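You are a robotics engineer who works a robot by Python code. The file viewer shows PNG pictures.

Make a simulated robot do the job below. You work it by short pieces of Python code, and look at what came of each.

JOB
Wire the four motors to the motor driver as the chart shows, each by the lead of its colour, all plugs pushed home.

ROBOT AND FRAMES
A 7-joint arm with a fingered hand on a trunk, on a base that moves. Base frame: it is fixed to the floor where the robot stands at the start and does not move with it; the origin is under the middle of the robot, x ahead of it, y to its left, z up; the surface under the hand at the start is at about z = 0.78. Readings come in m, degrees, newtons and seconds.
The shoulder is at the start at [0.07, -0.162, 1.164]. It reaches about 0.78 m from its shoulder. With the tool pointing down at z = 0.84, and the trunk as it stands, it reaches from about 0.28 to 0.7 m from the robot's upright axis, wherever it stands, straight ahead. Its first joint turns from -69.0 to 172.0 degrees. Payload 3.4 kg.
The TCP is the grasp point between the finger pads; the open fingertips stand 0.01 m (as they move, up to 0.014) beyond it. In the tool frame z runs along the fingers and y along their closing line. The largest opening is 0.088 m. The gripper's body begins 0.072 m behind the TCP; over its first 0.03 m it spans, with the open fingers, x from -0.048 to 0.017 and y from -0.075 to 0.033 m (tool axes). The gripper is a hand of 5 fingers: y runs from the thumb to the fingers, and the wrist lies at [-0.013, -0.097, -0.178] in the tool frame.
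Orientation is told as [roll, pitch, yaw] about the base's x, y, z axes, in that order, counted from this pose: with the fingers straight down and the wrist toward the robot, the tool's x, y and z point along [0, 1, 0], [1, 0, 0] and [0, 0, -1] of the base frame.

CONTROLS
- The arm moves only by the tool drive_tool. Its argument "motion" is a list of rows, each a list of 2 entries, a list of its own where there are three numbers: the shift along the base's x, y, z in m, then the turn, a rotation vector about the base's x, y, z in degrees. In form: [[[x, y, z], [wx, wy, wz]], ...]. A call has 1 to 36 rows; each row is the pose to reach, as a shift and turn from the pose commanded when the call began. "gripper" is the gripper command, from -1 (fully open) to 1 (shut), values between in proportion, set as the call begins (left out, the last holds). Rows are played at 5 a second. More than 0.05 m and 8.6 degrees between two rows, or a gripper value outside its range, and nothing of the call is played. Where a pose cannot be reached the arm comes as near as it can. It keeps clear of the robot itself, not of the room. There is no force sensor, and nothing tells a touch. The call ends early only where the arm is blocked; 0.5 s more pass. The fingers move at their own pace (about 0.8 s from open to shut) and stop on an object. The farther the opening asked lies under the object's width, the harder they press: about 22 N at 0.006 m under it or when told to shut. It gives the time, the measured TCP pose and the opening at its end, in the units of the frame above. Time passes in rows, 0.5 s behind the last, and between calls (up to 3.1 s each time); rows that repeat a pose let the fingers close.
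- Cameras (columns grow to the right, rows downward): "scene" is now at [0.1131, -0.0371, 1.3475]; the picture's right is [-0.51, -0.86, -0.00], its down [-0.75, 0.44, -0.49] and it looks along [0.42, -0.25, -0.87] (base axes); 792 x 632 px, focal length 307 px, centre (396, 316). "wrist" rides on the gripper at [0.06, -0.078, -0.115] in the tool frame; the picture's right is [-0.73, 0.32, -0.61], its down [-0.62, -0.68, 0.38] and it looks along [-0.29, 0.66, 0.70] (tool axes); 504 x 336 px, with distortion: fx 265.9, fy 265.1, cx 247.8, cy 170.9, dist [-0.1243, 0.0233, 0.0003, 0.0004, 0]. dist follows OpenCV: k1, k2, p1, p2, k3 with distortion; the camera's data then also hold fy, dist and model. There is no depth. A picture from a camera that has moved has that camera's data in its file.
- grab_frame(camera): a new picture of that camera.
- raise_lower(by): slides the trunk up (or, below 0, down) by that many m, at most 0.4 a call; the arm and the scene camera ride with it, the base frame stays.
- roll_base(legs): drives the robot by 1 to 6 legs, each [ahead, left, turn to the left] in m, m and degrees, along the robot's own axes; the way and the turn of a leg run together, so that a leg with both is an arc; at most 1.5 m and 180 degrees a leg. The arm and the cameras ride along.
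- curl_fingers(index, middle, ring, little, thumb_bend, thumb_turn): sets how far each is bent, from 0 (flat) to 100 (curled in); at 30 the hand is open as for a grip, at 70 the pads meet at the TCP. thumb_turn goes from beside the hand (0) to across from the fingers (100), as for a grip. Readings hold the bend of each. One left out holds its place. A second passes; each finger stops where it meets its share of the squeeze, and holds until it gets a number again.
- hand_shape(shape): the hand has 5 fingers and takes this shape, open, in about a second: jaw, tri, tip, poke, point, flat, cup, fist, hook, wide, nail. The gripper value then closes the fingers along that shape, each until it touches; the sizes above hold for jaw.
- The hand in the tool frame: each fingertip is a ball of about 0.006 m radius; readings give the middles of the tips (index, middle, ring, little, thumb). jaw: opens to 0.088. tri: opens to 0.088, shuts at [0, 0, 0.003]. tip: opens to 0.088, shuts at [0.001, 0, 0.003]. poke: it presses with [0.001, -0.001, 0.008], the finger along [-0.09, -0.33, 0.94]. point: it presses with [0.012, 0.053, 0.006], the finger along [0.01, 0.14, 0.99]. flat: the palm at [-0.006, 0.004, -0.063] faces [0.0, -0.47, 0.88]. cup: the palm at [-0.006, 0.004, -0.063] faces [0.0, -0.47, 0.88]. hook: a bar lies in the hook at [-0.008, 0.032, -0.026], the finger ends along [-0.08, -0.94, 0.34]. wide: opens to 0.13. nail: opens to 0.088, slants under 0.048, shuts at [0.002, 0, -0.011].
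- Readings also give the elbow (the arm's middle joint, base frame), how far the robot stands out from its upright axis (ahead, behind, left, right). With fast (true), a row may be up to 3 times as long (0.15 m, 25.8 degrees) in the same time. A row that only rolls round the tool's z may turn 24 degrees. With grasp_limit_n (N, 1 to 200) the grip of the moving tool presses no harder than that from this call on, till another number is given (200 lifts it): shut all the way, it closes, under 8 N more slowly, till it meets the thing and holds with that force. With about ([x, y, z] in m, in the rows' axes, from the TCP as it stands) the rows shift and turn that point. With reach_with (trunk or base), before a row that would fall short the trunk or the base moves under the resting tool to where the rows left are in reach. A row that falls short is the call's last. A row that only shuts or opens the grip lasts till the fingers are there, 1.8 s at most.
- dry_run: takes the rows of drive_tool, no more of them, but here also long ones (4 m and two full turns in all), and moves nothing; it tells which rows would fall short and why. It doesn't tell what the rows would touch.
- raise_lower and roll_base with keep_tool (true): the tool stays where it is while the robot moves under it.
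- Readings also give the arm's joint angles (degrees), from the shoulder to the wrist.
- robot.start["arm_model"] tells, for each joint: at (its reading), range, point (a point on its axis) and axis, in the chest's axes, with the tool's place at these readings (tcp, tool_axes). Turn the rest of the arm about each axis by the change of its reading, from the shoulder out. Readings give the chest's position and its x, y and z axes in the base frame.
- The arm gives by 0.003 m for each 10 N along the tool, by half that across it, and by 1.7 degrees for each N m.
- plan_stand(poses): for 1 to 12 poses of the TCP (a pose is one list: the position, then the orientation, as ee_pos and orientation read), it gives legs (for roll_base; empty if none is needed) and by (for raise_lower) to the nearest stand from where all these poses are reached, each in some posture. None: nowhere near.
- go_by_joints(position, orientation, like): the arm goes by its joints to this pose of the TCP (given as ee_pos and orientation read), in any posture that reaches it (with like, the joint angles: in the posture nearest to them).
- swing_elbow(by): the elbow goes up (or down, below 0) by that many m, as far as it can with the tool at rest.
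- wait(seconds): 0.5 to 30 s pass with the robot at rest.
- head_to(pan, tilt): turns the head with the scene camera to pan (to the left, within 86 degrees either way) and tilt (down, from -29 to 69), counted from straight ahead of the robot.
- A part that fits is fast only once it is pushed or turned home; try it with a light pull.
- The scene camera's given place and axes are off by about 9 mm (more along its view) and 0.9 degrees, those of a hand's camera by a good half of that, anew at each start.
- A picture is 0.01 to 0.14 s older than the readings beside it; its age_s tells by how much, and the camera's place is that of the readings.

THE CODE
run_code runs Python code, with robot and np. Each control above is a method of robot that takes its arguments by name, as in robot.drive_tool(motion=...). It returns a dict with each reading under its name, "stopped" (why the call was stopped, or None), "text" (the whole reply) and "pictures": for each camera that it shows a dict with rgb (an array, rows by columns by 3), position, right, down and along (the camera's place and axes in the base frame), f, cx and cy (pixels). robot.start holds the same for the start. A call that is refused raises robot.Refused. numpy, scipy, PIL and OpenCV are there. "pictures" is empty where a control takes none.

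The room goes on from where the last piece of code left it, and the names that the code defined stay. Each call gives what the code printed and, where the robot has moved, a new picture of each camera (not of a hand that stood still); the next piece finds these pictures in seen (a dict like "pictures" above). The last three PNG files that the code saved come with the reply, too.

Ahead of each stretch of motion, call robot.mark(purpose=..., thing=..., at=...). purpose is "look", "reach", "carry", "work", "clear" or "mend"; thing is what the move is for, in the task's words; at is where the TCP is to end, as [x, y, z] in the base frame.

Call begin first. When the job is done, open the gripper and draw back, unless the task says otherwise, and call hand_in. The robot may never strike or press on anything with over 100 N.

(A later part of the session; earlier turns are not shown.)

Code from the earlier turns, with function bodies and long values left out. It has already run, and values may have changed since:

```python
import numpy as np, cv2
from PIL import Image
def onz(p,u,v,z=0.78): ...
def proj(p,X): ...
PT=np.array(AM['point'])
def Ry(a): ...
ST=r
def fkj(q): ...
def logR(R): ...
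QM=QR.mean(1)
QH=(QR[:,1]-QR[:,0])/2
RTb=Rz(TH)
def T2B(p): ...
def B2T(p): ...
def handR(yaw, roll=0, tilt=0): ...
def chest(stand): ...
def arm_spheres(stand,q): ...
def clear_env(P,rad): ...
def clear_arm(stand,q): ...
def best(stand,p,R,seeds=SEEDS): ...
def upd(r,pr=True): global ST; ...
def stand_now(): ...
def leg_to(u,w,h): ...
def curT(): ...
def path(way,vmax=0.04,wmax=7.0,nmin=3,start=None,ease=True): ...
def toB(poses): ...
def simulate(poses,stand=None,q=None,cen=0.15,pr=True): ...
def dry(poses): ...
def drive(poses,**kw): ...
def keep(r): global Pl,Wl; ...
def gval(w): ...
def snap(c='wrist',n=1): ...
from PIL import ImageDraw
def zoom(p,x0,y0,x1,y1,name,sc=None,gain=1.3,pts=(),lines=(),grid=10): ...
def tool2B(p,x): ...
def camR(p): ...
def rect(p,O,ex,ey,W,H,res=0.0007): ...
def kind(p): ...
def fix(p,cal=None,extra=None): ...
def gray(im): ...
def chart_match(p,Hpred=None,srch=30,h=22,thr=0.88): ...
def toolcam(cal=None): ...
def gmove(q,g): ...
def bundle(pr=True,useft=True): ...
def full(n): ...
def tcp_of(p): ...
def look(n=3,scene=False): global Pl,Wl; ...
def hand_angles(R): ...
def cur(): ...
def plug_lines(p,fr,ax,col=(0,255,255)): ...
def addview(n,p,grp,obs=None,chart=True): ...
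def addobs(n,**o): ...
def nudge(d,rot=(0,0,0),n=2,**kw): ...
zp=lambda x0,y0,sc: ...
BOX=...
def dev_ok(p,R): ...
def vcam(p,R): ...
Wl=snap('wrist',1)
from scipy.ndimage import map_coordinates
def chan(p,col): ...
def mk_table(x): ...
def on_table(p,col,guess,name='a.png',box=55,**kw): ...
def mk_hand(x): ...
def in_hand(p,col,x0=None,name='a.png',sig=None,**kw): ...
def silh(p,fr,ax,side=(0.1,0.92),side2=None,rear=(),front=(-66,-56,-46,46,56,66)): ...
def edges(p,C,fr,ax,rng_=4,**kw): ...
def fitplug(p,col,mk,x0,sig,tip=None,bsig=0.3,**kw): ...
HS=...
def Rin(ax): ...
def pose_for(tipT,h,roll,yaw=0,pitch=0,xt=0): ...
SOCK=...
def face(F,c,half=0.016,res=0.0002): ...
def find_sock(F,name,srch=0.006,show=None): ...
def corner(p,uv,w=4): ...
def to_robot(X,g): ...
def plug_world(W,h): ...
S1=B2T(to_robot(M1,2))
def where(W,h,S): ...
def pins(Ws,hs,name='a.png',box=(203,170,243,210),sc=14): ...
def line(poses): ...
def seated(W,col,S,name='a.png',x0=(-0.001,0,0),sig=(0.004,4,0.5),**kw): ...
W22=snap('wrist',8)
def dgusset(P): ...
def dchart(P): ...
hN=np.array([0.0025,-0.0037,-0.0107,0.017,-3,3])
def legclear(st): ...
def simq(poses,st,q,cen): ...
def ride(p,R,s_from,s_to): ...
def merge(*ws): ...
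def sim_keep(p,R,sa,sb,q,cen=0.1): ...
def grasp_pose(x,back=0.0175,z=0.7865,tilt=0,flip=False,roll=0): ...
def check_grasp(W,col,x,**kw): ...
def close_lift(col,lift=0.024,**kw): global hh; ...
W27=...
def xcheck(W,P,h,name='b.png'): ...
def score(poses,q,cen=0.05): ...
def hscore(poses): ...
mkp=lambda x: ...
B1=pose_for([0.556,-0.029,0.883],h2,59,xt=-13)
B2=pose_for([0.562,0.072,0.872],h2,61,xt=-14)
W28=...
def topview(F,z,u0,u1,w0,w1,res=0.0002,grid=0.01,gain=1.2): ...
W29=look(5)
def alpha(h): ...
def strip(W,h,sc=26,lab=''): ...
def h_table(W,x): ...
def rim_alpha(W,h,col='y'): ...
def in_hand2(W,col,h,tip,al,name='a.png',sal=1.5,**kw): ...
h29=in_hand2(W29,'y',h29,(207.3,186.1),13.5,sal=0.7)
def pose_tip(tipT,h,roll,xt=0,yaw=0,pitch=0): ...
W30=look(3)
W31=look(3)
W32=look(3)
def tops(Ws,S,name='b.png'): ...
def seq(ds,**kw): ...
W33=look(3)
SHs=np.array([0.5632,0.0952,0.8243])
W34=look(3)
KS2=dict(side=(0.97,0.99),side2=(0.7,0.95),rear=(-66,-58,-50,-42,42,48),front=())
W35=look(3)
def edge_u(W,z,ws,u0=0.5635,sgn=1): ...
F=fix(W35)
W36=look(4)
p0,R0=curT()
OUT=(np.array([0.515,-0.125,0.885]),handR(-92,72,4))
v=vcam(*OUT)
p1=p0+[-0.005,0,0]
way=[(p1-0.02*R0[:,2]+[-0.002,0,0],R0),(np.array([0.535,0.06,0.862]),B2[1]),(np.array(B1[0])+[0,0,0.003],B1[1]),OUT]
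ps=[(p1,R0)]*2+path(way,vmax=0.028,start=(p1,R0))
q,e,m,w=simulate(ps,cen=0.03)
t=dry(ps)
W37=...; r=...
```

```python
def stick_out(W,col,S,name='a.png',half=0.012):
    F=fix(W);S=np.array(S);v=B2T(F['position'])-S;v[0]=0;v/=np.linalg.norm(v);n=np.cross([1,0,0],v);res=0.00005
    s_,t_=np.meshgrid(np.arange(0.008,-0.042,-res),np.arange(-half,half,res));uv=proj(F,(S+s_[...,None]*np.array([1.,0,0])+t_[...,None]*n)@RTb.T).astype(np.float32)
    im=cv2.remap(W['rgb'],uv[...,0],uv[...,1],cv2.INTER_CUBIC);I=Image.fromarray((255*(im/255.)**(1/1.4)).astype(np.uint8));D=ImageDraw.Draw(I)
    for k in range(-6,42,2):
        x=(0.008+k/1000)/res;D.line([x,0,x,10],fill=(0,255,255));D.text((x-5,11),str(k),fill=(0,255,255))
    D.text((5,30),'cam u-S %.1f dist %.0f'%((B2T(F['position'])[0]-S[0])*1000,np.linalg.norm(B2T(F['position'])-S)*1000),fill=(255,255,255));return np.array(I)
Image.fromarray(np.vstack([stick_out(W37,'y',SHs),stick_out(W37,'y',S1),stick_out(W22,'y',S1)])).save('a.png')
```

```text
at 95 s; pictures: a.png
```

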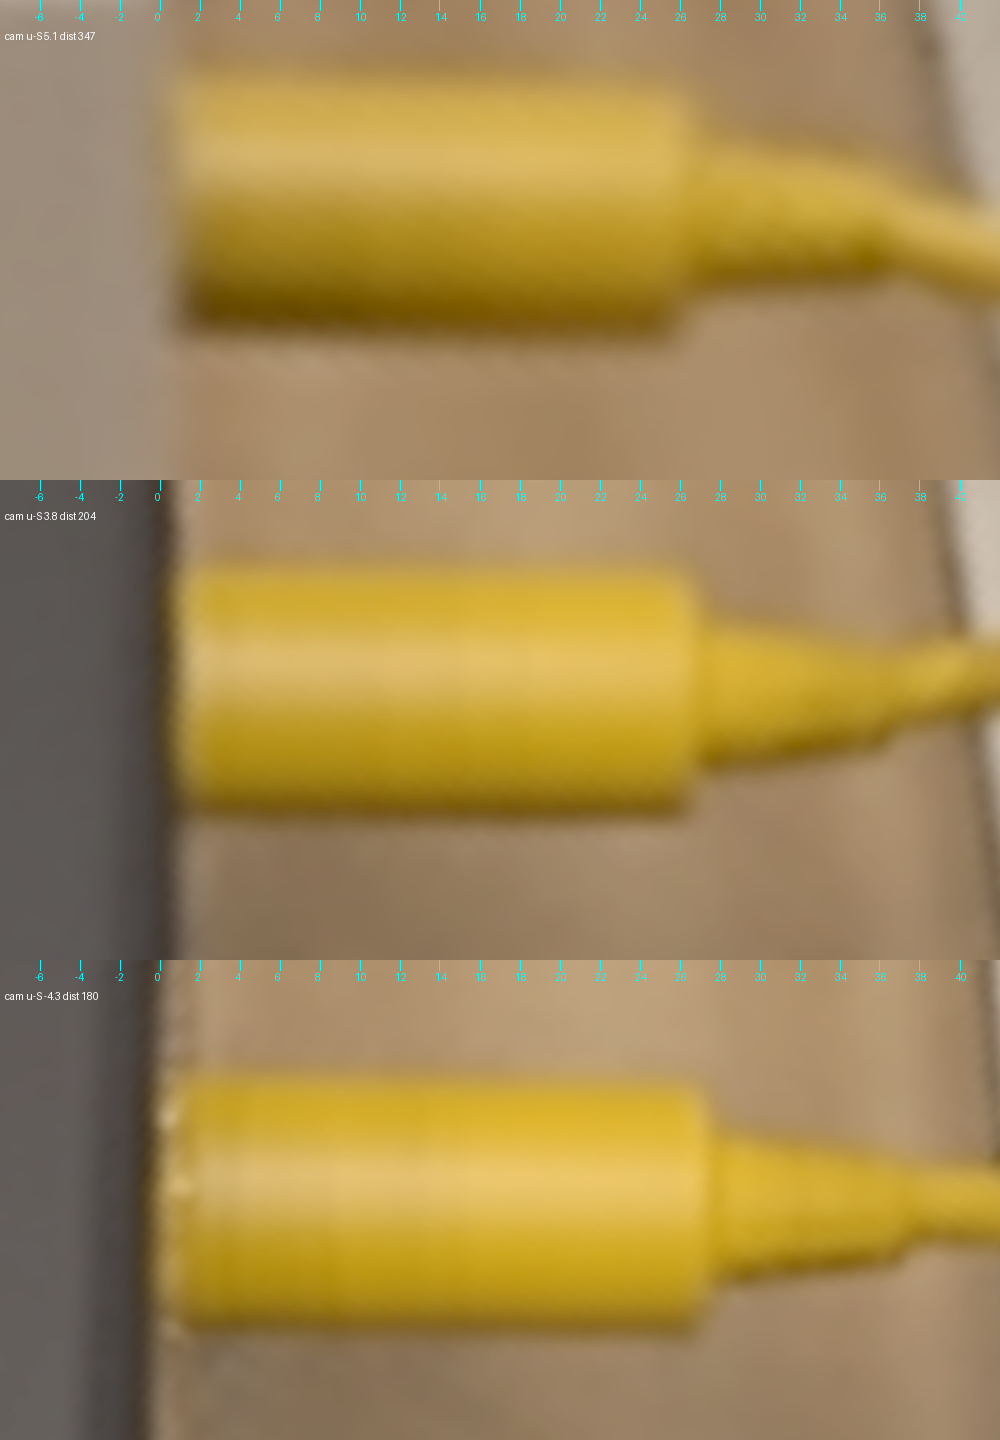

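```python
import inspect, types
g=globals()
fs=[k for k,v in g.items() if isinstance(v,types.FunctionType) and not k.startswith('_')]
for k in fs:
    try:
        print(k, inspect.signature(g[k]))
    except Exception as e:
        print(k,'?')
print(stand_now())
print(curT())
```

```text
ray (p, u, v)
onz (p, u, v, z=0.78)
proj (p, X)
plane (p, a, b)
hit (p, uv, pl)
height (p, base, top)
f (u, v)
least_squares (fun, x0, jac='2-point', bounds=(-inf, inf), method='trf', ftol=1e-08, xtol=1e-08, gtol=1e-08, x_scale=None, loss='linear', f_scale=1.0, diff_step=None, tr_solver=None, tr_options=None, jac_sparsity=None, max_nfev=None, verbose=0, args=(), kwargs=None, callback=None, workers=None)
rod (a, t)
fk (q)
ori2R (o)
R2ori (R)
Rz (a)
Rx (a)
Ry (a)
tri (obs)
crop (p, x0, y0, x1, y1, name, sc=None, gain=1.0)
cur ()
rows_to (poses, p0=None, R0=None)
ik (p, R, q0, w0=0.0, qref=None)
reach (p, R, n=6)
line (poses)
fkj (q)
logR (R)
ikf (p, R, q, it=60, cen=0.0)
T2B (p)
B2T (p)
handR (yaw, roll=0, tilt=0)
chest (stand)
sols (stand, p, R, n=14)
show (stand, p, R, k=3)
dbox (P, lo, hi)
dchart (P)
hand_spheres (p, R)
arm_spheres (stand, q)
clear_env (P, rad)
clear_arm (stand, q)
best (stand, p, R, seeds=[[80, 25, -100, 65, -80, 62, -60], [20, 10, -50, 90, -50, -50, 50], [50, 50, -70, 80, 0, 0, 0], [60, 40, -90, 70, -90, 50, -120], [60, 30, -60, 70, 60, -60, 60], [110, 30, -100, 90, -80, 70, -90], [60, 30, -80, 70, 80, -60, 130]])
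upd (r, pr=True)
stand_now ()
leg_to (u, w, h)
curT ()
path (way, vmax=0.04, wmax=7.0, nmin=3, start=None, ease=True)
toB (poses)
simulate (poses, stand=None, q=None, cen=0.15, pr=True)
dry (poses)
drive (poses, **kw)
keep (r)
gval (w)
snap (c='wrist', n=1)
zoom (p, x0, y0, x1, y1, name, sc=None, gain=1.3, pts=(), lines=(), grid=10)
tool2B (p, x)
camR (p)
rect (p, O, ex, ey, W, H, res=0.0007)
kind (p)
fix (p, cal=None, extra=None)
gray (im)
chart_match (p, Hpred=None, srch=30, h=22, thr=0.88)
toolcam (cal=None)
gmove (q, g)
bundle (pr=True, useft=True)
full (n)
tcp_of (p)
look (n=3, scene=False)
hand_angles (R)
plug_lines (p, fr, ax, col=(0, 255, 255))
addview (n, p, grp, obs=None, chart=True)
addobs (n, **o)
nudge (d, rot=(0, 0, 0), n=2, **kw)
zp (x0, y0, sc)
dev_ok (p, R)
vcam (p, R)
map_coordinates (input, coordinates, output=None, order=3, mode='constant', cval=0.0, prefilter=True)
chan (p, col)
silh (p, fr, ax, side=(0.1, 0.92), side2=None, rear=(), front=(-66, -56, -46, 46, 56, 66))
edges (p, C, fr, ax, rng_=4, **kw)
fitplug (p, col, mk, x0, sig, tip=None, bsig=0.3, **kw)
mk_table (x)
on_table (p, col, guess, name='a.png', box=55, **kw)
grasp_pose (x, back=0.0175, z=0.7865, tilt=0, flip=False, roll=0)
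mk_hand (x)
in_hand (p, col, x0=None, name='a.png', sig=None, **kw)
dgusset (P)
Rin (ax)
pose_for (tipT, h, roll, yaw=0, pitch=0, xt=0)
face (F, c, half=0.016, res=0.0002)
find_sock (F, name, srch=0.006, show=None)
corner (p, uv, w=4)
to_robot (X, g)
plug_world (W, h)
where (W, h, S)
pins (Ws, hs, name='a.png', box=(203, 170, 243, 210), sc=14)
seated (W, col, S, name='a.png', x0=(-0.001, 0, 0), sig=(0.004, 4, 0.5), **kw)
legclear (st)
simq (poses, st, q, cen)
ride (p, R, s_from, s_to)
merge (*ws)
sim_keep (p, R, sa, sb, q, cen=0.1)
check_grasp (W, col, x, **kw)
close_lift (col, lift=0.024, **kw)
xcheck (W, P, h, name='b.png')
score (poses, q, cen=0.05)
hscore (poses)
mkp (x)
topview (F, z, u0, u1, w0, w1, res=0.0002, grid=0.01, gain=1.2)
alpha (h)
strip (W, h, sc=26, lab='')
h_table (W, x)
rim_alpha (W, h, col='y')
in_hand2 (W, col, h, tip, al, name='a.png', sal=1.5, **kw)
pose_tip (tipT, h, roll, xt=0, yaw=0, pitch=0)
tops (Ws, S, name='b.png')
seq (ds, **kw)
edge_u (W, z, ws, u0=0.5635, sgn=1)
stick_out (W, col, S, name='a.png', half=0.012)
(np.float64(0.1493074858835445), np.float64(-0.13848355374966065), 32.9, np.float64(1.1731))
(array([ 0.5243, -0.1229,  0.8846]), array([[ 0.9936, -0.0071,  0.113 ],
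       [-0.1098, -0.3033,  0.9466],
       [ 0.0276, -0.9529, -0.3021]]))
at 95 s; pictures: none, as the robot has not moved
```

```python
look(2,True)
Image.fromarray(Pl['rgb']).resize((1584,1264),Image.LANCZOS).save('a.png')
Image.fromarray(Wl['rgb']).resize((1008,672),Image.LANCZOS).save('b.png')
```

```text
tcpT [ 0.5243 -0.1229  0.8846] hand [-96.31  72.41   1.58]
at 95 s; pictures: a.png, b.png
```

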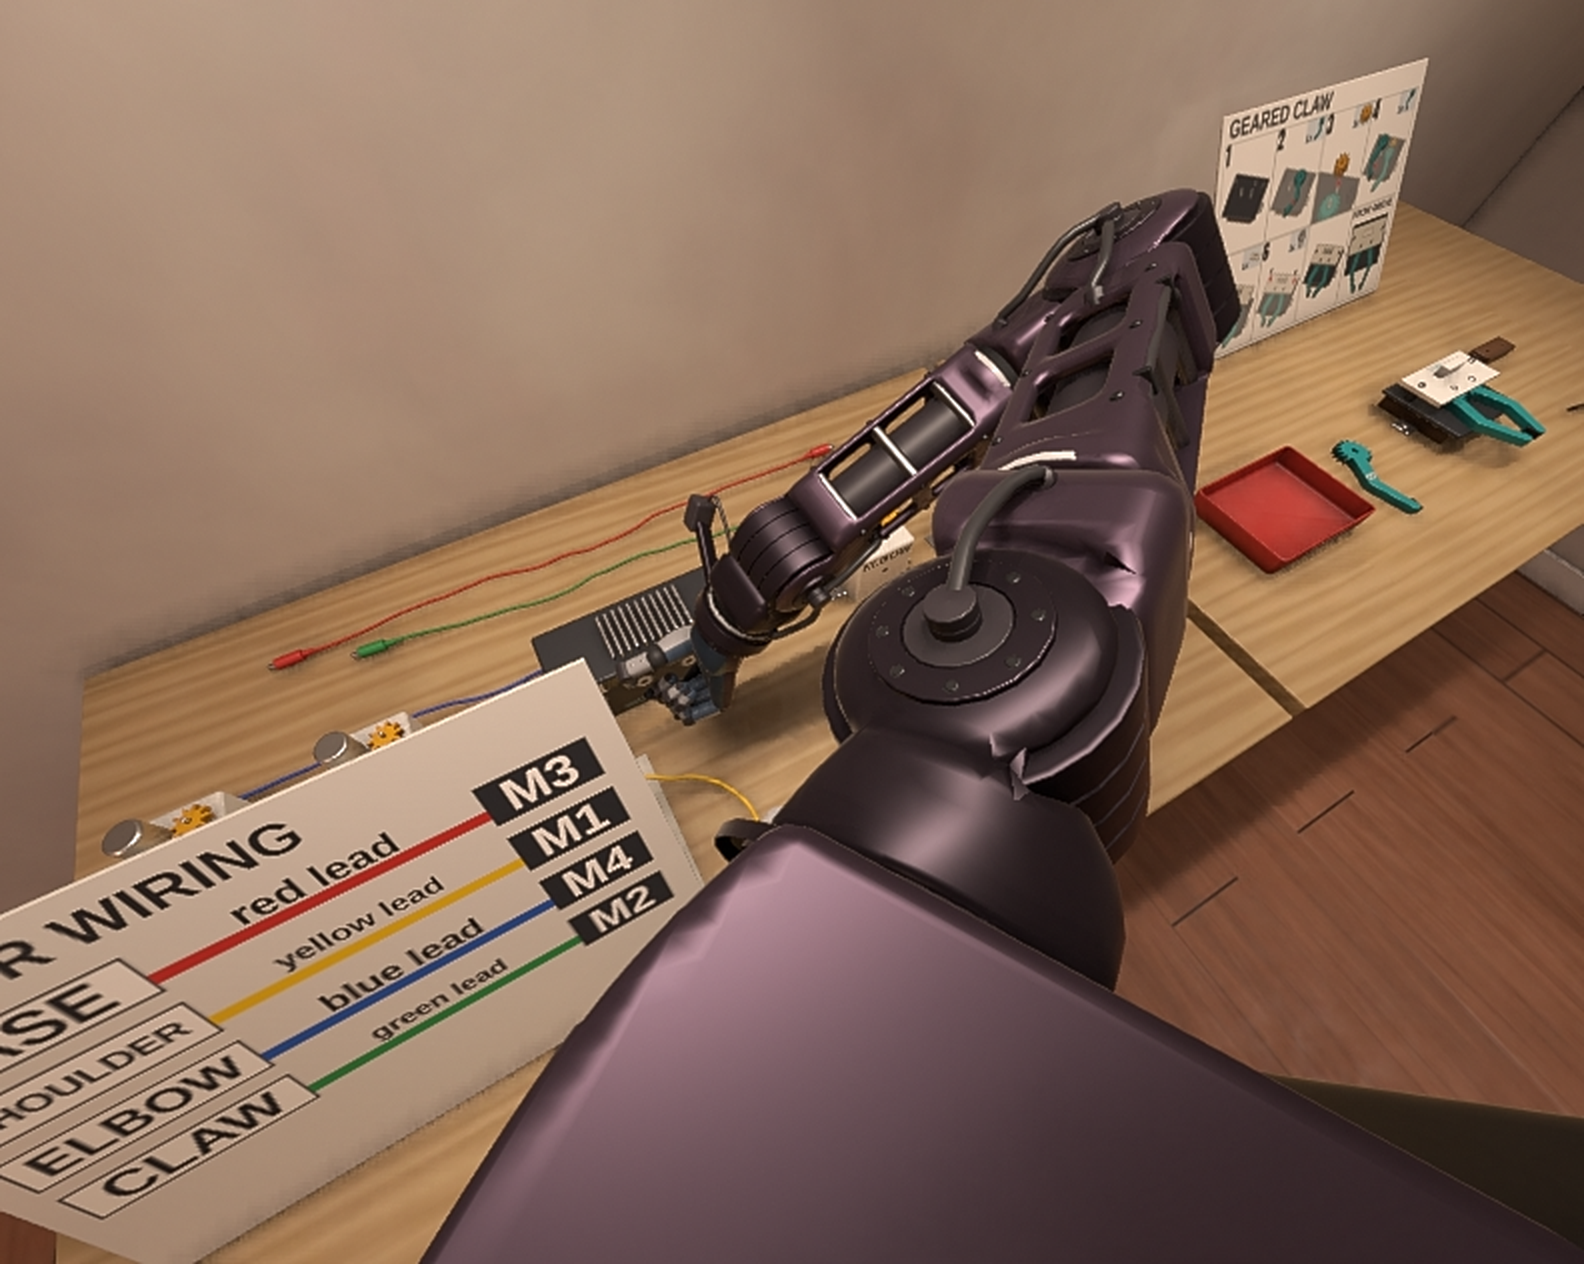

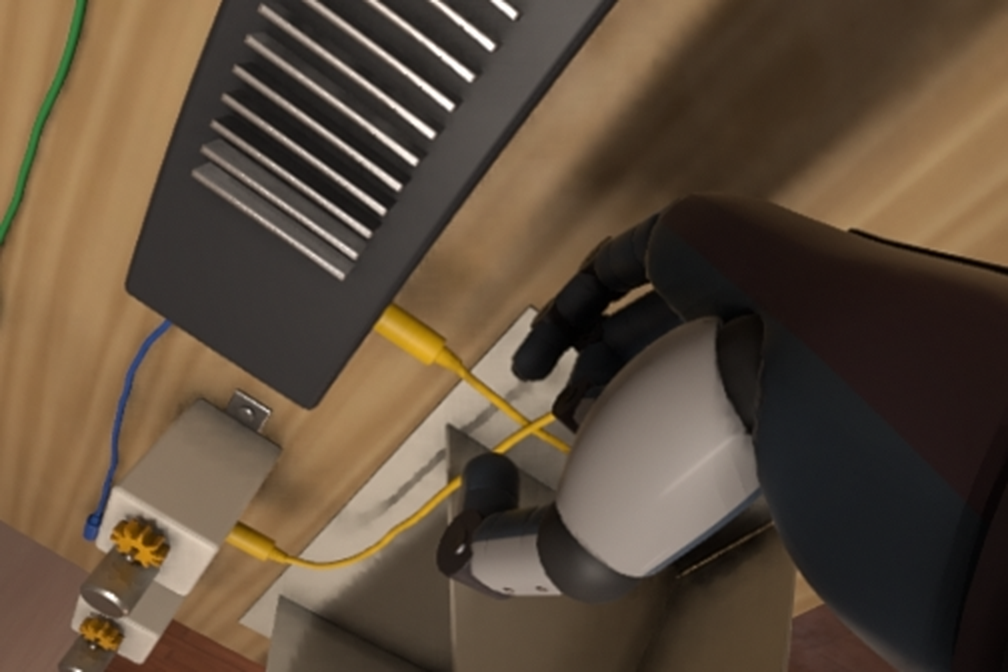

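```python
print(HS.round(3)); print(ST['fingertips']); print(ST['text'][-900:])
print(PT.round(3), [k for k in g if k[0] in 'WP' and k[1:].isdigit()])
zoom(Pl,290,230,440,380,'a.png',gain=1.8)
```

```text
[[ 0.004  0.023 -0.011  0.008]
 [ 0.005  0.032 -0.034  0.009]
 [ 0.006  0.027 -0.052  0.009]
 [ 0.007  0.02  -0.07   0.013]
 [-0.035  0.02  -0.07   0.013]
 [-0.014  0.02  -0.07   0.013]
 [-0.01   0.02  -0.036  0.009]
 [-0.036  0.018 -0.042  0.009]
 [ 0.001 -0.031 -0.017  0.009]
 [ 0.001 -0.04  -0.049  0.012]
 [ 0.003 -0.035 -0.08   0.014]
 [-0.005 -0.015 -0.09   0.022]
 [-0.026 -0.015 -0.09   0.022]
 [-0.015 -0.05  -0.115  0.033]
 [-0.013 -0.073 -0.146  0.036]
 [-0.013 -0.097 -0.178  0.04 ]
 [ 0.061 -0.083 -0.119  0.019]
 [ 0.035 -0.08  -0.135  0.01 ]]
[[0.0016, 0.0185, -0.01], [-0.007, -0.0032, -0.0401], [-0.0211, -0.0063, -0.047], [-0.031, -0.0075, -0.0516], [0.001, -0.0196, -0.0117]]
time_s: 94.5
ee_pos: [0.5366, -0.0549, 0.8864]
orientation: [5.6, 72.2, -83.7]
gripper_width: 0.0263
shape: nail
bend: [69.0, 93.0, 95.0, 96.0, 50.0, 100.0]
fingertips: [[0.0016, 0.0185, -0.01], [-0.007, -0.0032, -0.0401], [-0.0211, -0.0063, -0.047], [-0.031, -0.0075, -0.0516], [0.001, -0.0196, -0.0117]]
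joint angles: [63.2, 92.5, -106.2, 142.2, -137.2, 30.0, 15.1]
elbow: [0.5296, -0.4204, 1.1579]
joints allow a turn about the tool's z of: [300.0, 0.0]
trunk travel left (down, up): [-0.661, 0.279]
robot x, y, heading: [0.1615, -0.1149, 40.3]
stands out: [0.329, 0.261, 0.261, 0.539]
chest position: [0.1659, -0.1181, 1.1731]
chest axes: [[0.7587, 0.6515, 0.0002], [-0.6515, 0.7587, 0.0023], [0.0013, -0.0019, 1.0]]
head pan, tilt: [-62.0, 58.1]
[[ 0.069 -0.095  0.   ]
 [ 0.069 -0.161  0.   ]
 [ 0.132 -0.157  0.069]
 [ 0.28  -0.119  0.224]
 [ 0.29  -0.032  0.213]
 [ 0.271  0.132  0.148]
 [ 0.304  0.132  0.104]] ['P0', 'W0', 'P1', 'P2', 'W2', 'W3', 'P3', 'W4', 'W5', 'P5', 'W6', 'P6', 'W7', 'W8', 'W9', 'W10', 'W11', 'W12', 'W13', 'W14', 'P14', 'W15', 'P15', 'W16', 'W17', 'W18', 'W19', 'W20', 'W21', 'W22', 'W23', 'P23', 'W24', 'W25', 'W26', 'W27', 'P27', 'W28', 'W29', 'W30', 'W31', 'W32', 'W33', 'W34', 'W35', 'W36', 'W37']
at 95 s; pictures: a.png
```

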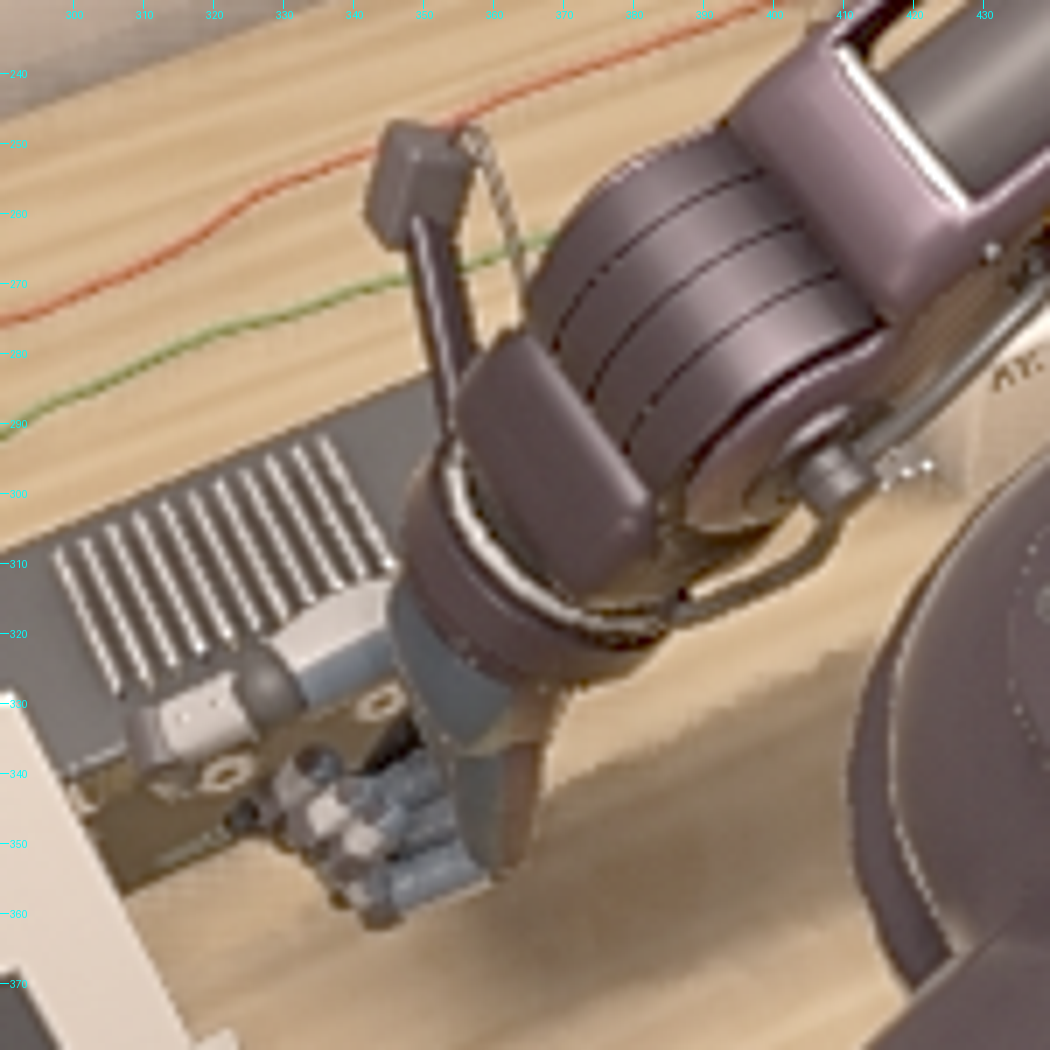

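```python
for n in ['W14','W24','W26','W27']:
    print(n,g[n]['st']['gripper_width'],g[n]['st']['fingertips'][0],g[n]['st']['fingertips'][4])
W=W27;tc=toolcam();ft=np.array(W['st']['fingertips']);mid=(ft[0]+ft[4])/2
L=[]
for th,c in((20,(255,0,0)),(35,(0,255,0)),(50,(0,255,255))):
    ax=np.array([-np.cos(np.radians(th)),0,np.sin(np.radians(th))]);fr=mid+0.019*ax
    L+=plug_lines(tc,fr,ax,c)
zoom(W,190,140,330,280,'a.png',lines=L,gain=1.8)
zoom(W,190,140,330,280,'b.png',gain=1.8)
```

```text
W14 0.0049 [0.0028, 0.005, -0.01] [0.0022, -0.0132, -0.0108]
W24 0.0244 [0.002, 0.0176, -0.0102] [0.0026, -0.0195, -0.0122]
W26 0.0057 [0.0026, 0.007, -0.0102] [0.0017, -0.0133, -0.0114]
W27 0.0039 [0.0026, 0.0049, -0.0098] [0.0028, -0.0139, -0.011]
at 95 s; pictures: a.png, b.png
```

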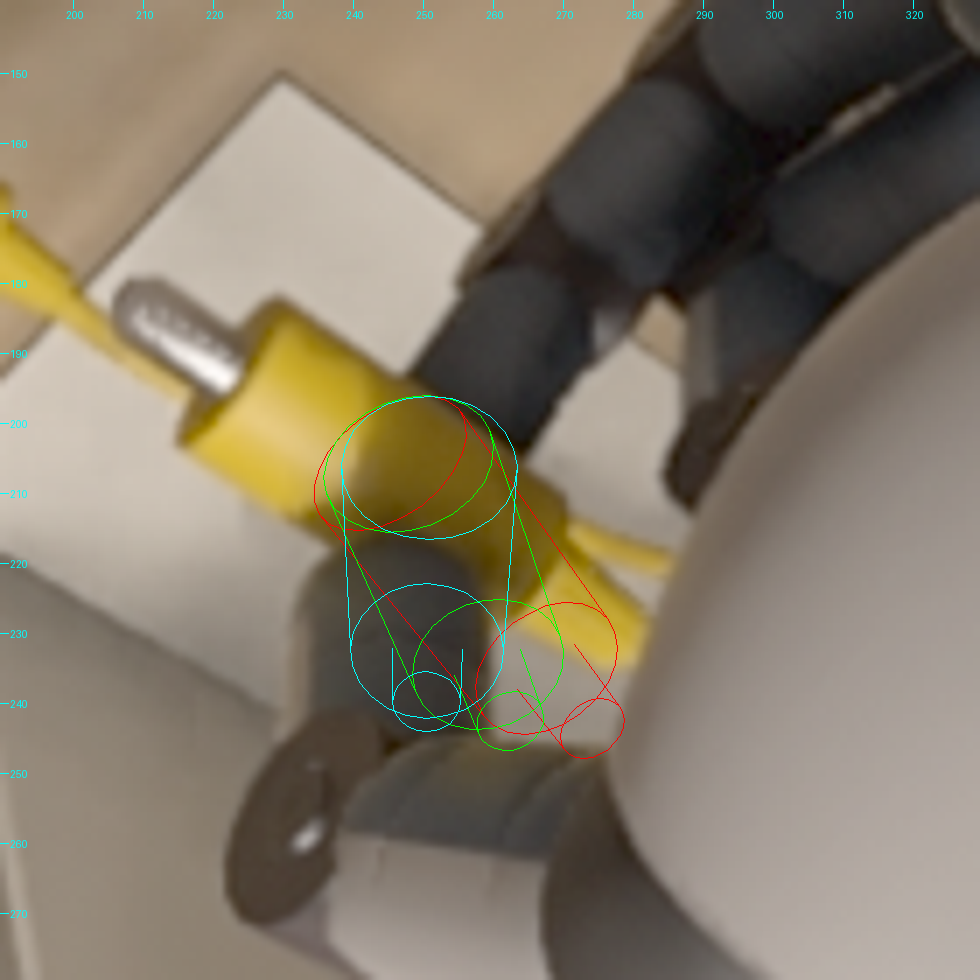

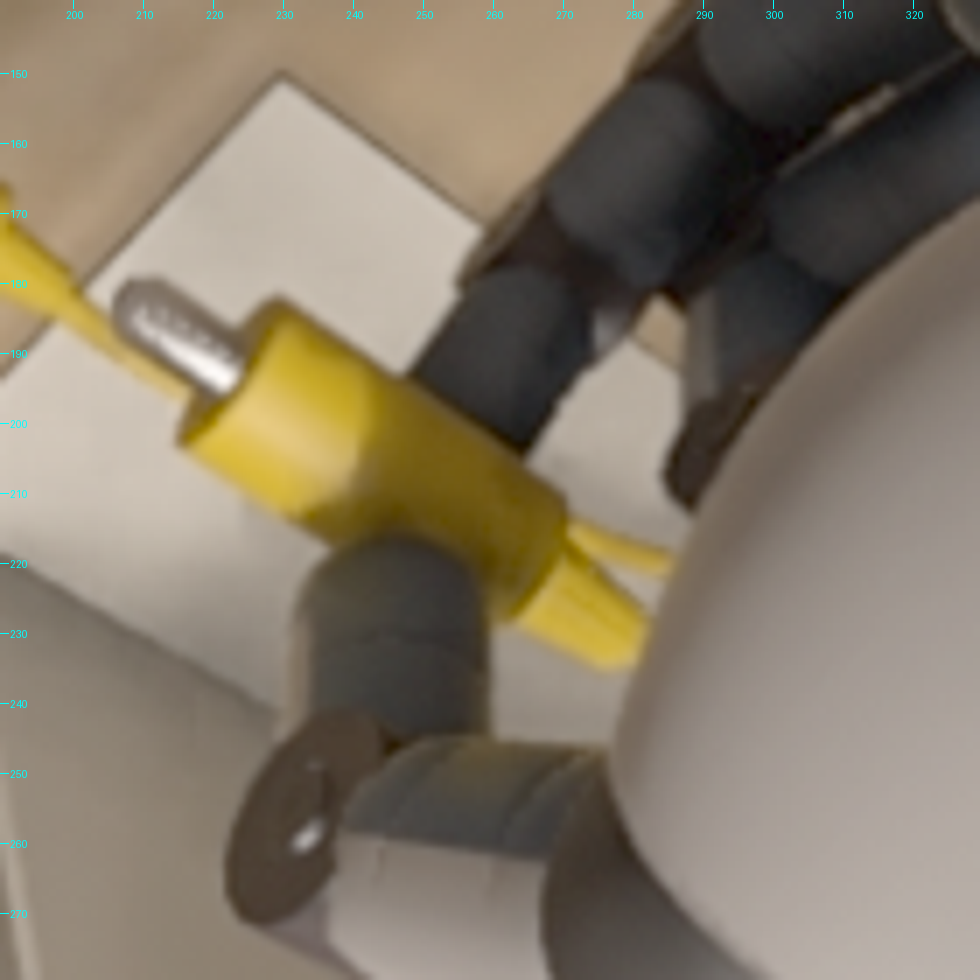

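```python
BOX['pSH']=([0.524,0.089,0.818],[0.564,0.101,0.831])
SE=[[80,25,-100,65,-80,62,-60],[60,40,-90,70,-90,50,-120],[110,30,-100,90,-80,70,-90],[63,70,-100,110,-120,50,40],[70,40,-80,90,-60,60,100]]
def marg(st,p,R):
    b=best(st,p,R,SE);return b[0],b[1]
GRp=grasp_pose([0.716,-0.571,-90],back=0.014,flip=True)
GLp=grasp_pose([0.73,-0.08,85],tilt=5)
import itertools,time
t0=time.time()
for st in [(0.12,-0.36,0,1.17),(0.12,-0.36,30,1.17),(0.05,-0.36,30,1.17),(0.12,-0.36,60,1.17),(0.12,-0.30,30,1.25),(0.12,-0.36,-20,1.2)]:
    print(st,'leg %.2f'%legclear(st))
    for nm,(p,R) in [('GR',GRp),('GL',GLp)]+[('Y%d'%y,(np.array([0.42,-0.55,0.775]),handR(y))) for y in (30,50,70,90,-90,-110,-130,-150)]+[('CL%d'%r,pose_for(SOCK['CLAW'],hN,r)) for r in (0,25,50)]+[('M2 %d'%r,pose_for(SOCK['M2'],hN,r)) for r in (10,50)]:
        m,q=marg(st,p,R);print('  ',nm,round(m),None if q is None else q.round(0).astype(int).tolist())
print(time.time()-t0)
```

```text
(0.12, -0.36, 0, 1.17) leg 0.07
   GR 26 [69, 40, -101, 76, -138, 39, -115]
   GL -99 None
   Y30 5 [-26, 16, 12, 134, -143, 76, 154]
   Y50 15 [-24, 38, 2, 129, -126, 66, 149]
   Y70 21 [22, 75, -64, 123, -107, 31, 148]
   Y90 27 [39, 73, -79, 117, -86, 40, 117]
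   Y-90 -99 None
   Y-110 4 [90, 23, -143, 119, -100, 77, 28]
   Y-130 5 [88, 29, -138, 114, -90, 76, 33]
   Y-150 5 [85, 35, -133, 109, -82, 76, 40]
   CL0 2 [98, 26, -142, 105, -99, 79, -8]
   CL25 8 [89, 50, -121, 108, -104, 73, -27]
   CL50 19 [71, 63, -98, 102, -91, 62, -53]
   M2 10 -99 None
   M2 50 11 [75, -8, -105, 72, -94, 61, -9]
(0.12, -0.36, 30, 1.17) leg 0.07
   GR 15 [35, 81, -73, 94, -149, 36, -99]
   GL 23 [73, 6, -112, 43, -128, 54, -81]
   Y30 -99 None
   Y50 -99 None
   Y70 18 [7, 101, -90, 126, -89, -21, 136]
   Y90 23 [40, 102, -111, 121, -5, 11, 37]
   Y-90 -99 None
   Y-110 -99 None
   Y-130 -99 None
   Y-150 2 [56, 80, -107, 124, -97, 79, 44]
   CL0 -99 None
   CL25 14 [33, 96, -73, 121, -111, 67, -25]
   CL50 32 [36, 102, -85, 112, -80, 37, -61]
   M2 10 1 [91, 0, -130, 69, -67, 80, 2]
   M2 50 23 [76, 32, -104, 100, -105, 58, 11]
(0.05, -0.36, 30, 1.17) leg 0.11
   GR 33 [56, 72, -90, 73, -131, 29, -117]
   GL -99 None
   Y30 -99 None
   Y50 1 [90, 111, -146, 123, -153, 10, -150]
   Y70 26 [60, 101, -121, 116, -13, 6, 63]
   Y90 33 [26, 98, -88, 111, -19, 20, 58]
   Y-90 -99 None
   Y-110 -99 None
   Y-130 -99 None
   Y-150 -99 None
   CL0 -99 None
   CL25 9 [59, 88, -90, 106, -105, 72, -37]
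   CL50 32 [42, 94, -81, 96, -74, 49, -68]
   M2 10 -99 None
   M2 50 23 [76, 32, -101, 84, -95, 58, -7]
(0.12, -0.36, 60, 1.17) leg 0.07
   GR 11 [104, 130, -136, 93, -143, 29, -119]
   GL 19 [71, 54, -107, 78, -139, 62, -63]
   Y30 -99 None
   Y50 -99 None
   Y70 6 [-27, 89, -103, 115, -89, -75, 147]
   Y90 16 [-24, 93, -102, 111, -102, -65, 142]
   Y-90 5 [-4, 91, -87, 139, -148, 71, 44]
   Y-110 9 [-1, 95, -87, 135, -133, 58, 48]
   Y-130 14 [1, 99, -88, 130, -116, 45, 48]
   Y-150 19 [0, 101, -89, 125, -94, 33, 41]
   CL0 19 [3, 110, -84, 125, -120, 51, 9]
   CL25 25 [26, 118, -111, 119, -114, 20, -15]
   CL50 39 [-24, 107, -96, 105, -110, -40, -13]
   M2 10 3 [92, 46, -128, 97, -79, 78, 18]
   M2 50 25 [54, 74, -85, 119, -114, 56, 19]
(0.12, -0.3, 30, 1.25) leg 0.12
   GR 57 [38, 74, -90, 72, 15, -16, 99]
   GL 25 [64, 10, -113, 40, -135, 45, -76]
   Y30 27 [-8, 86, -88, 112, -65, -49, 145]
   Y50 24 [-6, 88, -88, 106, -86, -38, 148]
   Y70 12 [4, 88, -94, 101, -113, -30, 160]
   Y90 46 [13, 89, -98, 98, 31, 27, 0]
   Y-90 -99 None
   Y-110 3 [41, 73, -110, 116, -129, 78, 23]
   Y-130 8 [39, 75, -105, 111, -115, 73, 28]
   Y-150 14 [36, 77, -99, 106, -101, 67, 32]
   CL0 1 [52, 79, -106, 107, -127, 80, -12]
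   CL25 32 [25, 91, -81, 105, -114, 49, -32]
   CL50 53 [18, 93, -82, 91, -56, 27, -90]
   M2 10 5 [79, 9, -128, 73, -82, 76, 5]
   M2 50 27 [60, 39, -98, 98, -116, 54, 5]
(0.12, -0.36, -20, 1.2) leg 0.07
   GR 21 [69, 5, -109, 44, -119, 29, -136]
   GL -99 None
   Y30 7 [40, 53, -87, 121, -157, 42, -145]
   Y50 17 [6, 37, -35, 115, -128, 64, 149]
   Y70 35 [39, 49, -76, 108, -104, 46, 137]
   Y90 33 [55, 46, -93, 102, -85, 48, 112]
   Y-90 3 [86, -1, -144, 109, -110, 78, 10]
   Y-110 4 [85, 0, -141, 102, -97, 77, 16]
   Y-130 4 [84, 3, -138, 95, -86, 77, 21]
   Y-150 5 [82, 7, -134, 90, -77, 76, 29]
   CL0 3 [90, 0, -137, 85, -97, 78, -20]
   CL25 12 [85, 20, -121, 89, -99, 69, -35]
   CL50 19 [74, 32, -105, 83, -87, 62, -61]
   M2 10 -99 None
   M2 50 -99 None
5.214289903640747
at 95 s; pictures: none, as the robot has not moved
```

```python
pp,RR,pts,J=fkj(np.array(ST['joint angles']));print('flange axis in tool',RR.T@J[3:,6], 'links',np.linalg.norm(pts[3]-pts[1]),np.linalg.norm(pts[5]-pts[3]))
SE2=[[60,60,-110,70,-90,70,50],[90,40,-130,60,-70,70,60],[40,80,-100,70,-100,60,50]]
for nm,x in (('green',[0.716,-0.571,-90]),('blue',[0.659,-0.401,-90])):
  for roll in (0,7):
    p,R=grasp_pose(x,tilt=5,roll=roll);out=[]
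    for (u,w,h) in [(0.17,-0.40,30),(0.20,-0.39,15),(0.23,-0.385,0),(0.15,-0.41,45),(0.17,-0.33,30)]:
        for z in (1.08,1.14,1.2,1.26):
            b=best((u,w,h,z),p,R,SE2)
            if b[1] is not None:out.append((round(b[0],1),(u,w,h,z),b[1].round(0).tolist()))
    out.sort(reverse=True);print(nm,roll,dev_ok(p,R))
    for o in out[:5]:print('   ',o)
```

```text
flange axis in tool [-0.      0.6018  0.7986] links 0.31028763407057885 0.2625438021033228
green 0 {'chart': 0.482, 'table': -0.002, 'wall': 0.048, 'dev': 0.048}
green 7 {'chart': 0.479, 'table': -0.004, 'wall': 0.069, 'dev': 0.045}
    (np.float64(2.2), (0.15, -0.41, 45, 1.2), [61.0, 68.0, -107.0, 53.0, -61.0, 79.0, 22.0])
    (np.float64(1.0), (0.17, -0.4, 30, 1.2), [71.0, 51.0, -115.0, 53.0, -63.0, 80.0, 26.0])
    (np.float64(0.3), (0.2, -0.39, 15, 1.2), [75.0, 34.0, -120.0, 52.0, -63.0, 81.0, 28.0])
    (np.float64(0.0), (0.17, -0.33, 30, 1.2), [68.0, 57.0, -114.0, 48.0, -64.0, 81.0, 17.0])
blue 0 {'chart': 0.322, 'table': -0.002, 'wall': 0.105, 'dev': -0.001}
    (np.float64(2.3), (0.15, -0.41, 45, 1.2), [70.0, 52.0, -113.0, 61.0, -55.0, 79.0, 43.0])
    (np.float64(2.1), (0.15, -0.41, 45, 1.26), [59.0, 43.0, -109.0, 42.0, -53.0, 79.0, 34.0])
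    (np.float64(1.9), (0.17, -0.33, 30, 1.26), [63.0, 36.0, -114.0, 46.0, -58.0, 79.0, 32.0])
    (np.float64(1.7), (0.17, -0.33, 30, 1.2), [73.0, 44.0, -118.0, 63.0, -57.0, 79.0, 40.0])
    (np.float64(0.7), (0.17, -0.4, 30, 1.2), [74.0, 33.0, -118.0, 56.0, -54.0, 80.0, 43.0])
blue 7 {'chart': 0.319, 'table': -0.004, 'wall': 0.126, 'dev': -0.002}
    (np.float64(10.1), (0.15, -0.41, 45, 1.26), [59.0, 49.0, -104.0, 56.0, -64.0, 71.0, 44.0])
    (np.float64(9.0), (0.17, -0.33, 30, 1.26), [63.0, 42.0, -109.0, 59.0, -69.0, 72.0, 42.0])
    (np.float64(7.9), (0.15, -0.41, 45, 1.2), [69.0, 56.0, -108.0, 71.0, -65.0, 73.0, 51.0])
    (np.float64(7.5), (0.17, -0.4, 30, 1.26), [64.0, 31.0, -110.0, 51.0, -65.0, 74.0, 45.0])
    (np.float64(7.0), (0.17, -0.33, 30, 1.2), [73.0, 48.0, -114.0, 73.0, -68.0, 74.0, 49.0])
at 95 s; pictures: none, as the robot has not moved
```

```python
names=[k for k in g if k[0] in 'WP' and k[1:].isdigit()]
for tgt in ([0.659,-0.388,0.786],[0.716,-0.558,0.786]):
    o=[]
    for n in names:
        F=fix(g[n]);X=T2B(tgt);d=X-F['position']
        if d@F['along']>0.3*np.linalg.norm(d):
            uv=proj(F,X);H_,W_=F['rgb'].shape[:2]
            if 0<uv[0]<W_ and 0<uv[1]<H_:o.append((n,round(np.linalg.norm(d),2),uv.round(0).tolist()))
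    print(o)
ims=[topview(fix(g[n]),0.786,0.54,0.86,-0.66,-0.22,res=0.0008,grid=0.05) for n in ('P0','P1','P2','P3')]
Image.fromarray(np.vstack([np.hstack(ims[:2]),np.hstack(ims[2:])])).save('a.png')
```

```text
[('P0', np.float64(0.87), [372.0, 205.0]), ('W0', np.float64(0.79), [325.0, 239.0]), ('P2', np.float64(0.98), [472.0, 256.0]), ('W2', np.float64(0.9), [338.0, 208.0]), ('W3', np.float64(0.69), [398.0, 192.0]), ('P3', np.float64(0.98), [472.0, 256.0]), ('W4', np.float64(0.65), [470.0, 174.0]), ('W5', np.float64(0.65), [471.0, 173.0]), ('P5', np.float64(0.99), [471.0, 257.0]), ('P6', np.float64(0.99), [471.0, 259.0]), ('W7', np.float64(0.65), [449.0, 206.0]), ('W8', np.float64(0.65), [464.0, 201.0]), ('W9', np.float64(0.65), [464.0, 201.0]), ('W10', np.float64(0.65), [451.0, 204.0]), ('W11', np.float64(0.65), [451.0, 204.0]), ('W12', np.float64(0.64), [444.0, 204.0]), ('P14', np.float64(0.85), [471.0, 304.0]), ('P15', np.float64(0.85), [471.0, 304.0]), ('P23', np.float64(0.76), [406.0, 274.0]), ('P27', np.float64(0.75), [406.0, 272.0])]
[('P0', np.float64(0.98), [408.0, 168.0]), ('W0', np.float64(0.94), [359.0, 244.0]), ('P2', np.float64(1.09), [517.0, 241.0]), ('W2', np.float64(1.04), [368.0, 222.0]), ('W3', np.float64(0.85), [428.0, 213.0]), ('P3', np.float64(1.09), [517.0, 241.0]), ('W4', np.float64(0.81), [499.0, 199.0]), ('W5', np.float64(0.81), [501.0, 198.0]), ('P5', np.float64(1.1), [517.0, 242.0]), ('P6', np.float64(1.1), [516.0, 244.0]), ('W7', np.float64(0.81), [477.0, 239.0]), ('W8', np.float64(0.8), [490.0, 236.0]), ('W9', np.float64(0.8), [490.0, 235.0]), ('W10', np.float64(0.81), [478.0, 237.0]), ('W11', np.float64(0.81), [478.0, 237.0]), ('W12', np.float64(0.8), [473.0, 237.0]), ('P14', np.float64(0.96), [522.0, 284.0]), ('P15', np.float64(0.96), [523.0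, 283.0]), ('P23', np.float64(0.86), [451.0, 236.0]), ('P27', np.float64(0.85), [452.0, 233.0])]
at 95 s; pictures: a.png
```

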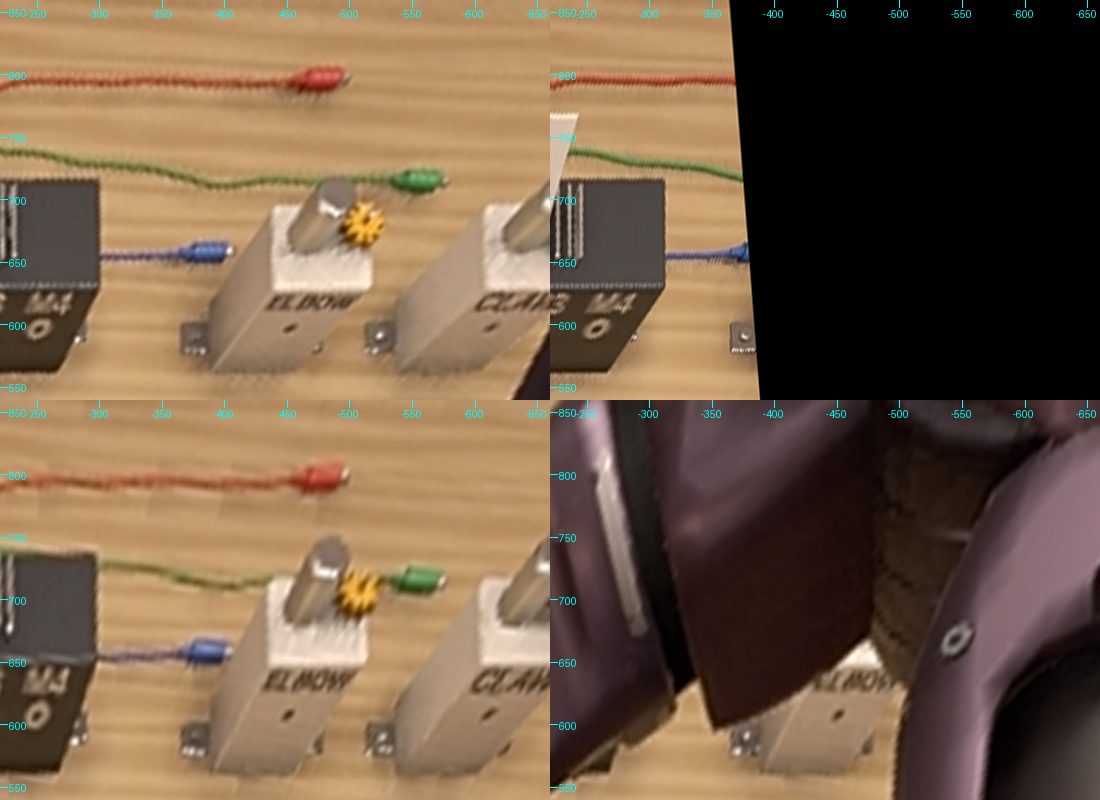

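```python
def ik_free(p,R,q,it=12):
    q=np.array(q,float)
    for k in range(it):
        pp,RR,pts,J=fkj(q);e=np.r_[p-pp,0.2*logR(R@RR.T)];n=np.linalg.norm(e)
        if n<1e-4:break
        J=J.copy();J[3:]*=0.2
        if n>0.08:e*=0.08/n
        q=q+np.degrees(J.T@np.linalg.solve(J@J.T+1e-4*np.eye(6),e))
    return q,n
def mar(q):return np.min(QH-np.abs(q-QM))
def sweep(st,p,R,q0,step=8,n=14):
    c,Rc=chest(st);pl=Rc.T@(np.array(p)-c);Rl=Rc.T@R
    if np.linalg.norm(pl+Rl@np.array([-0.013,-0.097,-0.178])-PT[1])>0.562:return []
    q,e=ik_free(pl,Rl,q0,50)
    if e>5e-4:return []
    out=[q]
    for sg in (1,-1):
        qq=q.copy();v0=None
        for i in range(n):
            v=np.linalg.svd(fkj(qq)[3])[2][-1]
            if v0 is None:v=v*sg*np.sign(v[2] if abs(v[2])>1e-3 else 1)
            elif v@v0<0:v=-v
            v0=v;qq,e=ik_free(pl,Rl,qq+step*v,4)
            if e>1e-3 or mar(qq)<-25:break
            out=out+[qq] if sg>0 else [qq]+out
    return out
def bestm(st,p,R,q0):
    o=sweep(st,p,R,q0)
    if not o:return -99,None
    o.sort(key=lambda q:-mar(q))
    for q in o[:8]:
        cl=clear_arm(st,q)
        if cl['self']>0.0 and cl['chart']>0.02:return mar(q),q
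    return -50,o[0]
KP={'GR':(*GRp,[50,70,-90,75,-130,35,-110]),
    'GL':(*grasp_pose([0.73,-0.11,85],tilt=5),[70,20,-110,50,-130,55,-75]),
    'CL':(*pose_for(SOCK['CLAW'],hN,35),[30,95,-80,110,-100,45,-40]),
    'M2':(*pose_for(SOCK['M2'],hN,50),[65,50,-100,105,-110,55,10]),
    'BR':(*grasp_pose([0.659,-0.401,-90],tilt=8,roll=3),[60,49,-104,56,-64,71,44]),
    'EL':(*pose_for(SOCK['ELBOW'],hN,40),[40,85,-85,120,-110,55,-10]),
    'M4':(*pose_for(SOCK['M4'],hN,50),[55,65,-95,115,-110,55,5]),
    'RR':(*grasp_pose([0.797,-0.491,-90],back=0.014,flip=True),[50,60,-90,60,-130,35,-110])}
t0=time.time()
for st in [(0.15,-0.40,45,1.24),(0.15,-0.34,45,1.24),(0.15,-0.34,45,1.18),(0.17,-0.33,30,1.22),(0.17,-0.33,30,1.28),(0.19,-0.30,15,1.24),(0.15,-0.28,45,1.24),(0.17,-0.27,30,1.22)]:
    print(st,'leg %.2f'%legclear(st),{k:round(bestm(st,*v)[0]) for k,v in KP.items()})
print(time.time()-t0)
```

```text
(0.15, -0.4, 45, 1.24) leg 0.02 {'GR': -7, 'GL': 28, 'CL': 25, 'M2': 34, 'BR': 12, 'EL': 19, 'M4': 31, 'RR': 10}
(0.15, -0.34, 45, 1.24) leg 0.08 {'GR': -34, 'GL': 22, 'CL': 32, 'M2': 34, 'BR': 13, 'EL': 21, 'M4': 25, 'RR': 15}
(0.15, -0.34, 45, 1.18) leg 0.08 {'GR': 1, 'GL': 20, 'CL': 24, 'M2': 26, 'BR': 10, 'EL': 11, 'M4': 15, 'RR': 19}
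(0.17, -0.33, 30, 1.22) leg 0.08 {'GR': 7, 'GL': 24, 'CL': 26, 'M2': 30, 'BR': 11, 'EL': 17, 'M4': 24, 'RR': 14}
(0.17, -0.33, 30, 1.28) leg 0.08 {'GR': 6, 'GL': 23, 'CL': 36, 'M2': 33, 'BR': 10, 'EL': 27, 'M4': 34, 'RR': 10}
(0.19, -0.3, 15, 1.24) leg 0.10 {'GR': 12, 'GL': 23, 'CL': 31, 'M2': 29, 'BR': 8, 'EL': 22, 'M4': 29, 'RR': 14}
(0.15, -0.28, 45, 1.24) leg 0.13 {'GR': -59, 'GL': 17, 'CL': 42, 'M2': 28, 'BR': 14, 'EL': 24, 'M4': 22, 'RR': 24}
(0.17, -0.27, 30, 1.22) leg 0.14 {'GR': 8, 'GL': 19, 'CL': 34, 'M2': 28, 'BR': 10, 'EL': 19, 'M4': 20, 'RR': 21}
1.9143221378326416
at 95 s; pictures: none, as the robot has not moved
```

```python
P38,W38=Pl,Wl
im=topview(fix(Pl),0.786,0.62,0.88,-0.05,0.30,res=0.0004,grid=0.02);Image.fromarray(im).save('a.png')
xg=on_table(Pl,'g',[0.766,0.119,90],name='b.png',box=20)
G,RG=grasp_pose(xg,tilt=5)
st=stand_now()
for dz in (0,-0.03,0.03):
    s2=(st[0],st[1],st[2],st[3]+dz)
    for q in sweep(s2,G,RG,[70,20,-110,50,-130,55,-75],step=12):
        if mar(q)>0:
            cl=clear_arm(s2,q);print(dz,q.round(0),'m %.0f chart %.3f dev %.3f'%(mar(q),cl['chart'],cl['dev']))
```

```text
edge bias 0.17 plug [ 0.7663  0.1159 85.5078] rms 0.12 30
0 [  85.    8. -145.   54. -109.   41.  -66.] m 2 chart 0.044 dev 0.034
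0 [  83.   11. -137.   54. -115.   45.  -68.] m 10 chart 0.039 dev 0.034
0 [  80.   13. -128.   54. -121.   49.  -71.] m 19 chart 0.034 dev 0.034
0 [  77.   15. -119.   54. -127.   52.  -74.] m 28 chart 0.029 dev 0.034
0 [  74.   17. -111.   54. -132.   55.  -77.] m 26 chart 0.024 dev 0.034
0 [  70.   18. -102.   54. -138.   58.  -81.] m 23 chart 0.019 dev 0.034
0 [  66.   18.  -93.   54. -143.   61.  -84.] m 20 chart 0.014 dev 0.034
0 [  63.   18.  -84.   54. -149.   63.  -88.] m 15 chart 0.009 dev 0.034
0 [  59.   17.  -75.   54. -154.   65.  -92.] m 10 chart 0.004 dev 0.034
0 [  56.   16.  -66.   54. -160.   67.  -97.] m 4 chart 0.000 dev 0.034
-0.03 [  90.   10. -144.   60. -109.   43.  -65.] m 3 chart 0.039 dev 0.034
-0.03 [  88.   13. -136.   60. -115.   48.  -68.] m 11 chart 0.035 dev 0.034
-0.03 [  85.   15. -127.   60. -120.   52.  -71.] m 20 chart 0.032 dev 0.034
-0.03 [  81.   18. -119.   60. -126.   56.  -74.] m 25 chart 0.028 dev 0.034
-0.03 [  77.   19. -110.   60. -131.   59.  -77.] m 22 chart 0.025 dev 0.034
-0.03 [  74.   20. -101.   60. -136.   62.  -81.] m 19 chart 0.022 dev 0.034
-0.03 [  69.   21.  -93.   60. -142.   65.  -84.] m 16 chart 0.019 dev 0.034
-0.03 [  65.   21.  -84.   60. -147.   68.  -88.] m 13 chart 0.017 dev 0.034
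-0.03 [  61.   20.  -75.   60. -153.   70.  -92.] m 11 chart 0.015 dev 0.034
-0.03 [  58.   19.  -67.   60. -158.   72.  -97.] m 6 chart 0.014 dev 0.034
-0.03 [  54.   17.  -58.   60. -164.   73. -101.] m 0 chart 0.012 dev 0.030
0.03 [  80.    5. -146.   46. -107.   38.  -68.] m 1 chart 0.046 dev 0.034
0.03 [  78.    8. -137.   46. -114.   42.  -70.] m 10 chart 0.041 dev 0.034
0.03 [  75.   10. -128.   46. -120.   45.  -72.] m 19 chart 0.036 dev 0.034
0.03 [  73.   12. -120.   46. -126.   48.  -75.] m 27 chart 0.030 dev 0.034
0.03 [  70.   13. -111.   46. -132.   51.  -78.] m 30 chart 0.024 dev 0.034
0.03 [  67.   14. -102.   46. -138.   54.  -82.] m 26 chart 0.018 dev 0.034
0.03 [  63.   15.  -93.   46. -144.   56.  -85.] m 20 chart 0.012 dev 0.034
0.03 [  60.   14.  -84.   46. -150.   58.  -89.] m 14 chart 0.005 dev 0.034
0.03 [  57.   14.  -75.   46. -156.   60.  -93.] m 8 chart -0.002 dev 0.034
0.03 [  54.   13.  -66.   46. -162.   61.  -97.] m 2 chart -0.008 dev 0.034
at 95 s; pictures: a.png, b.png
```

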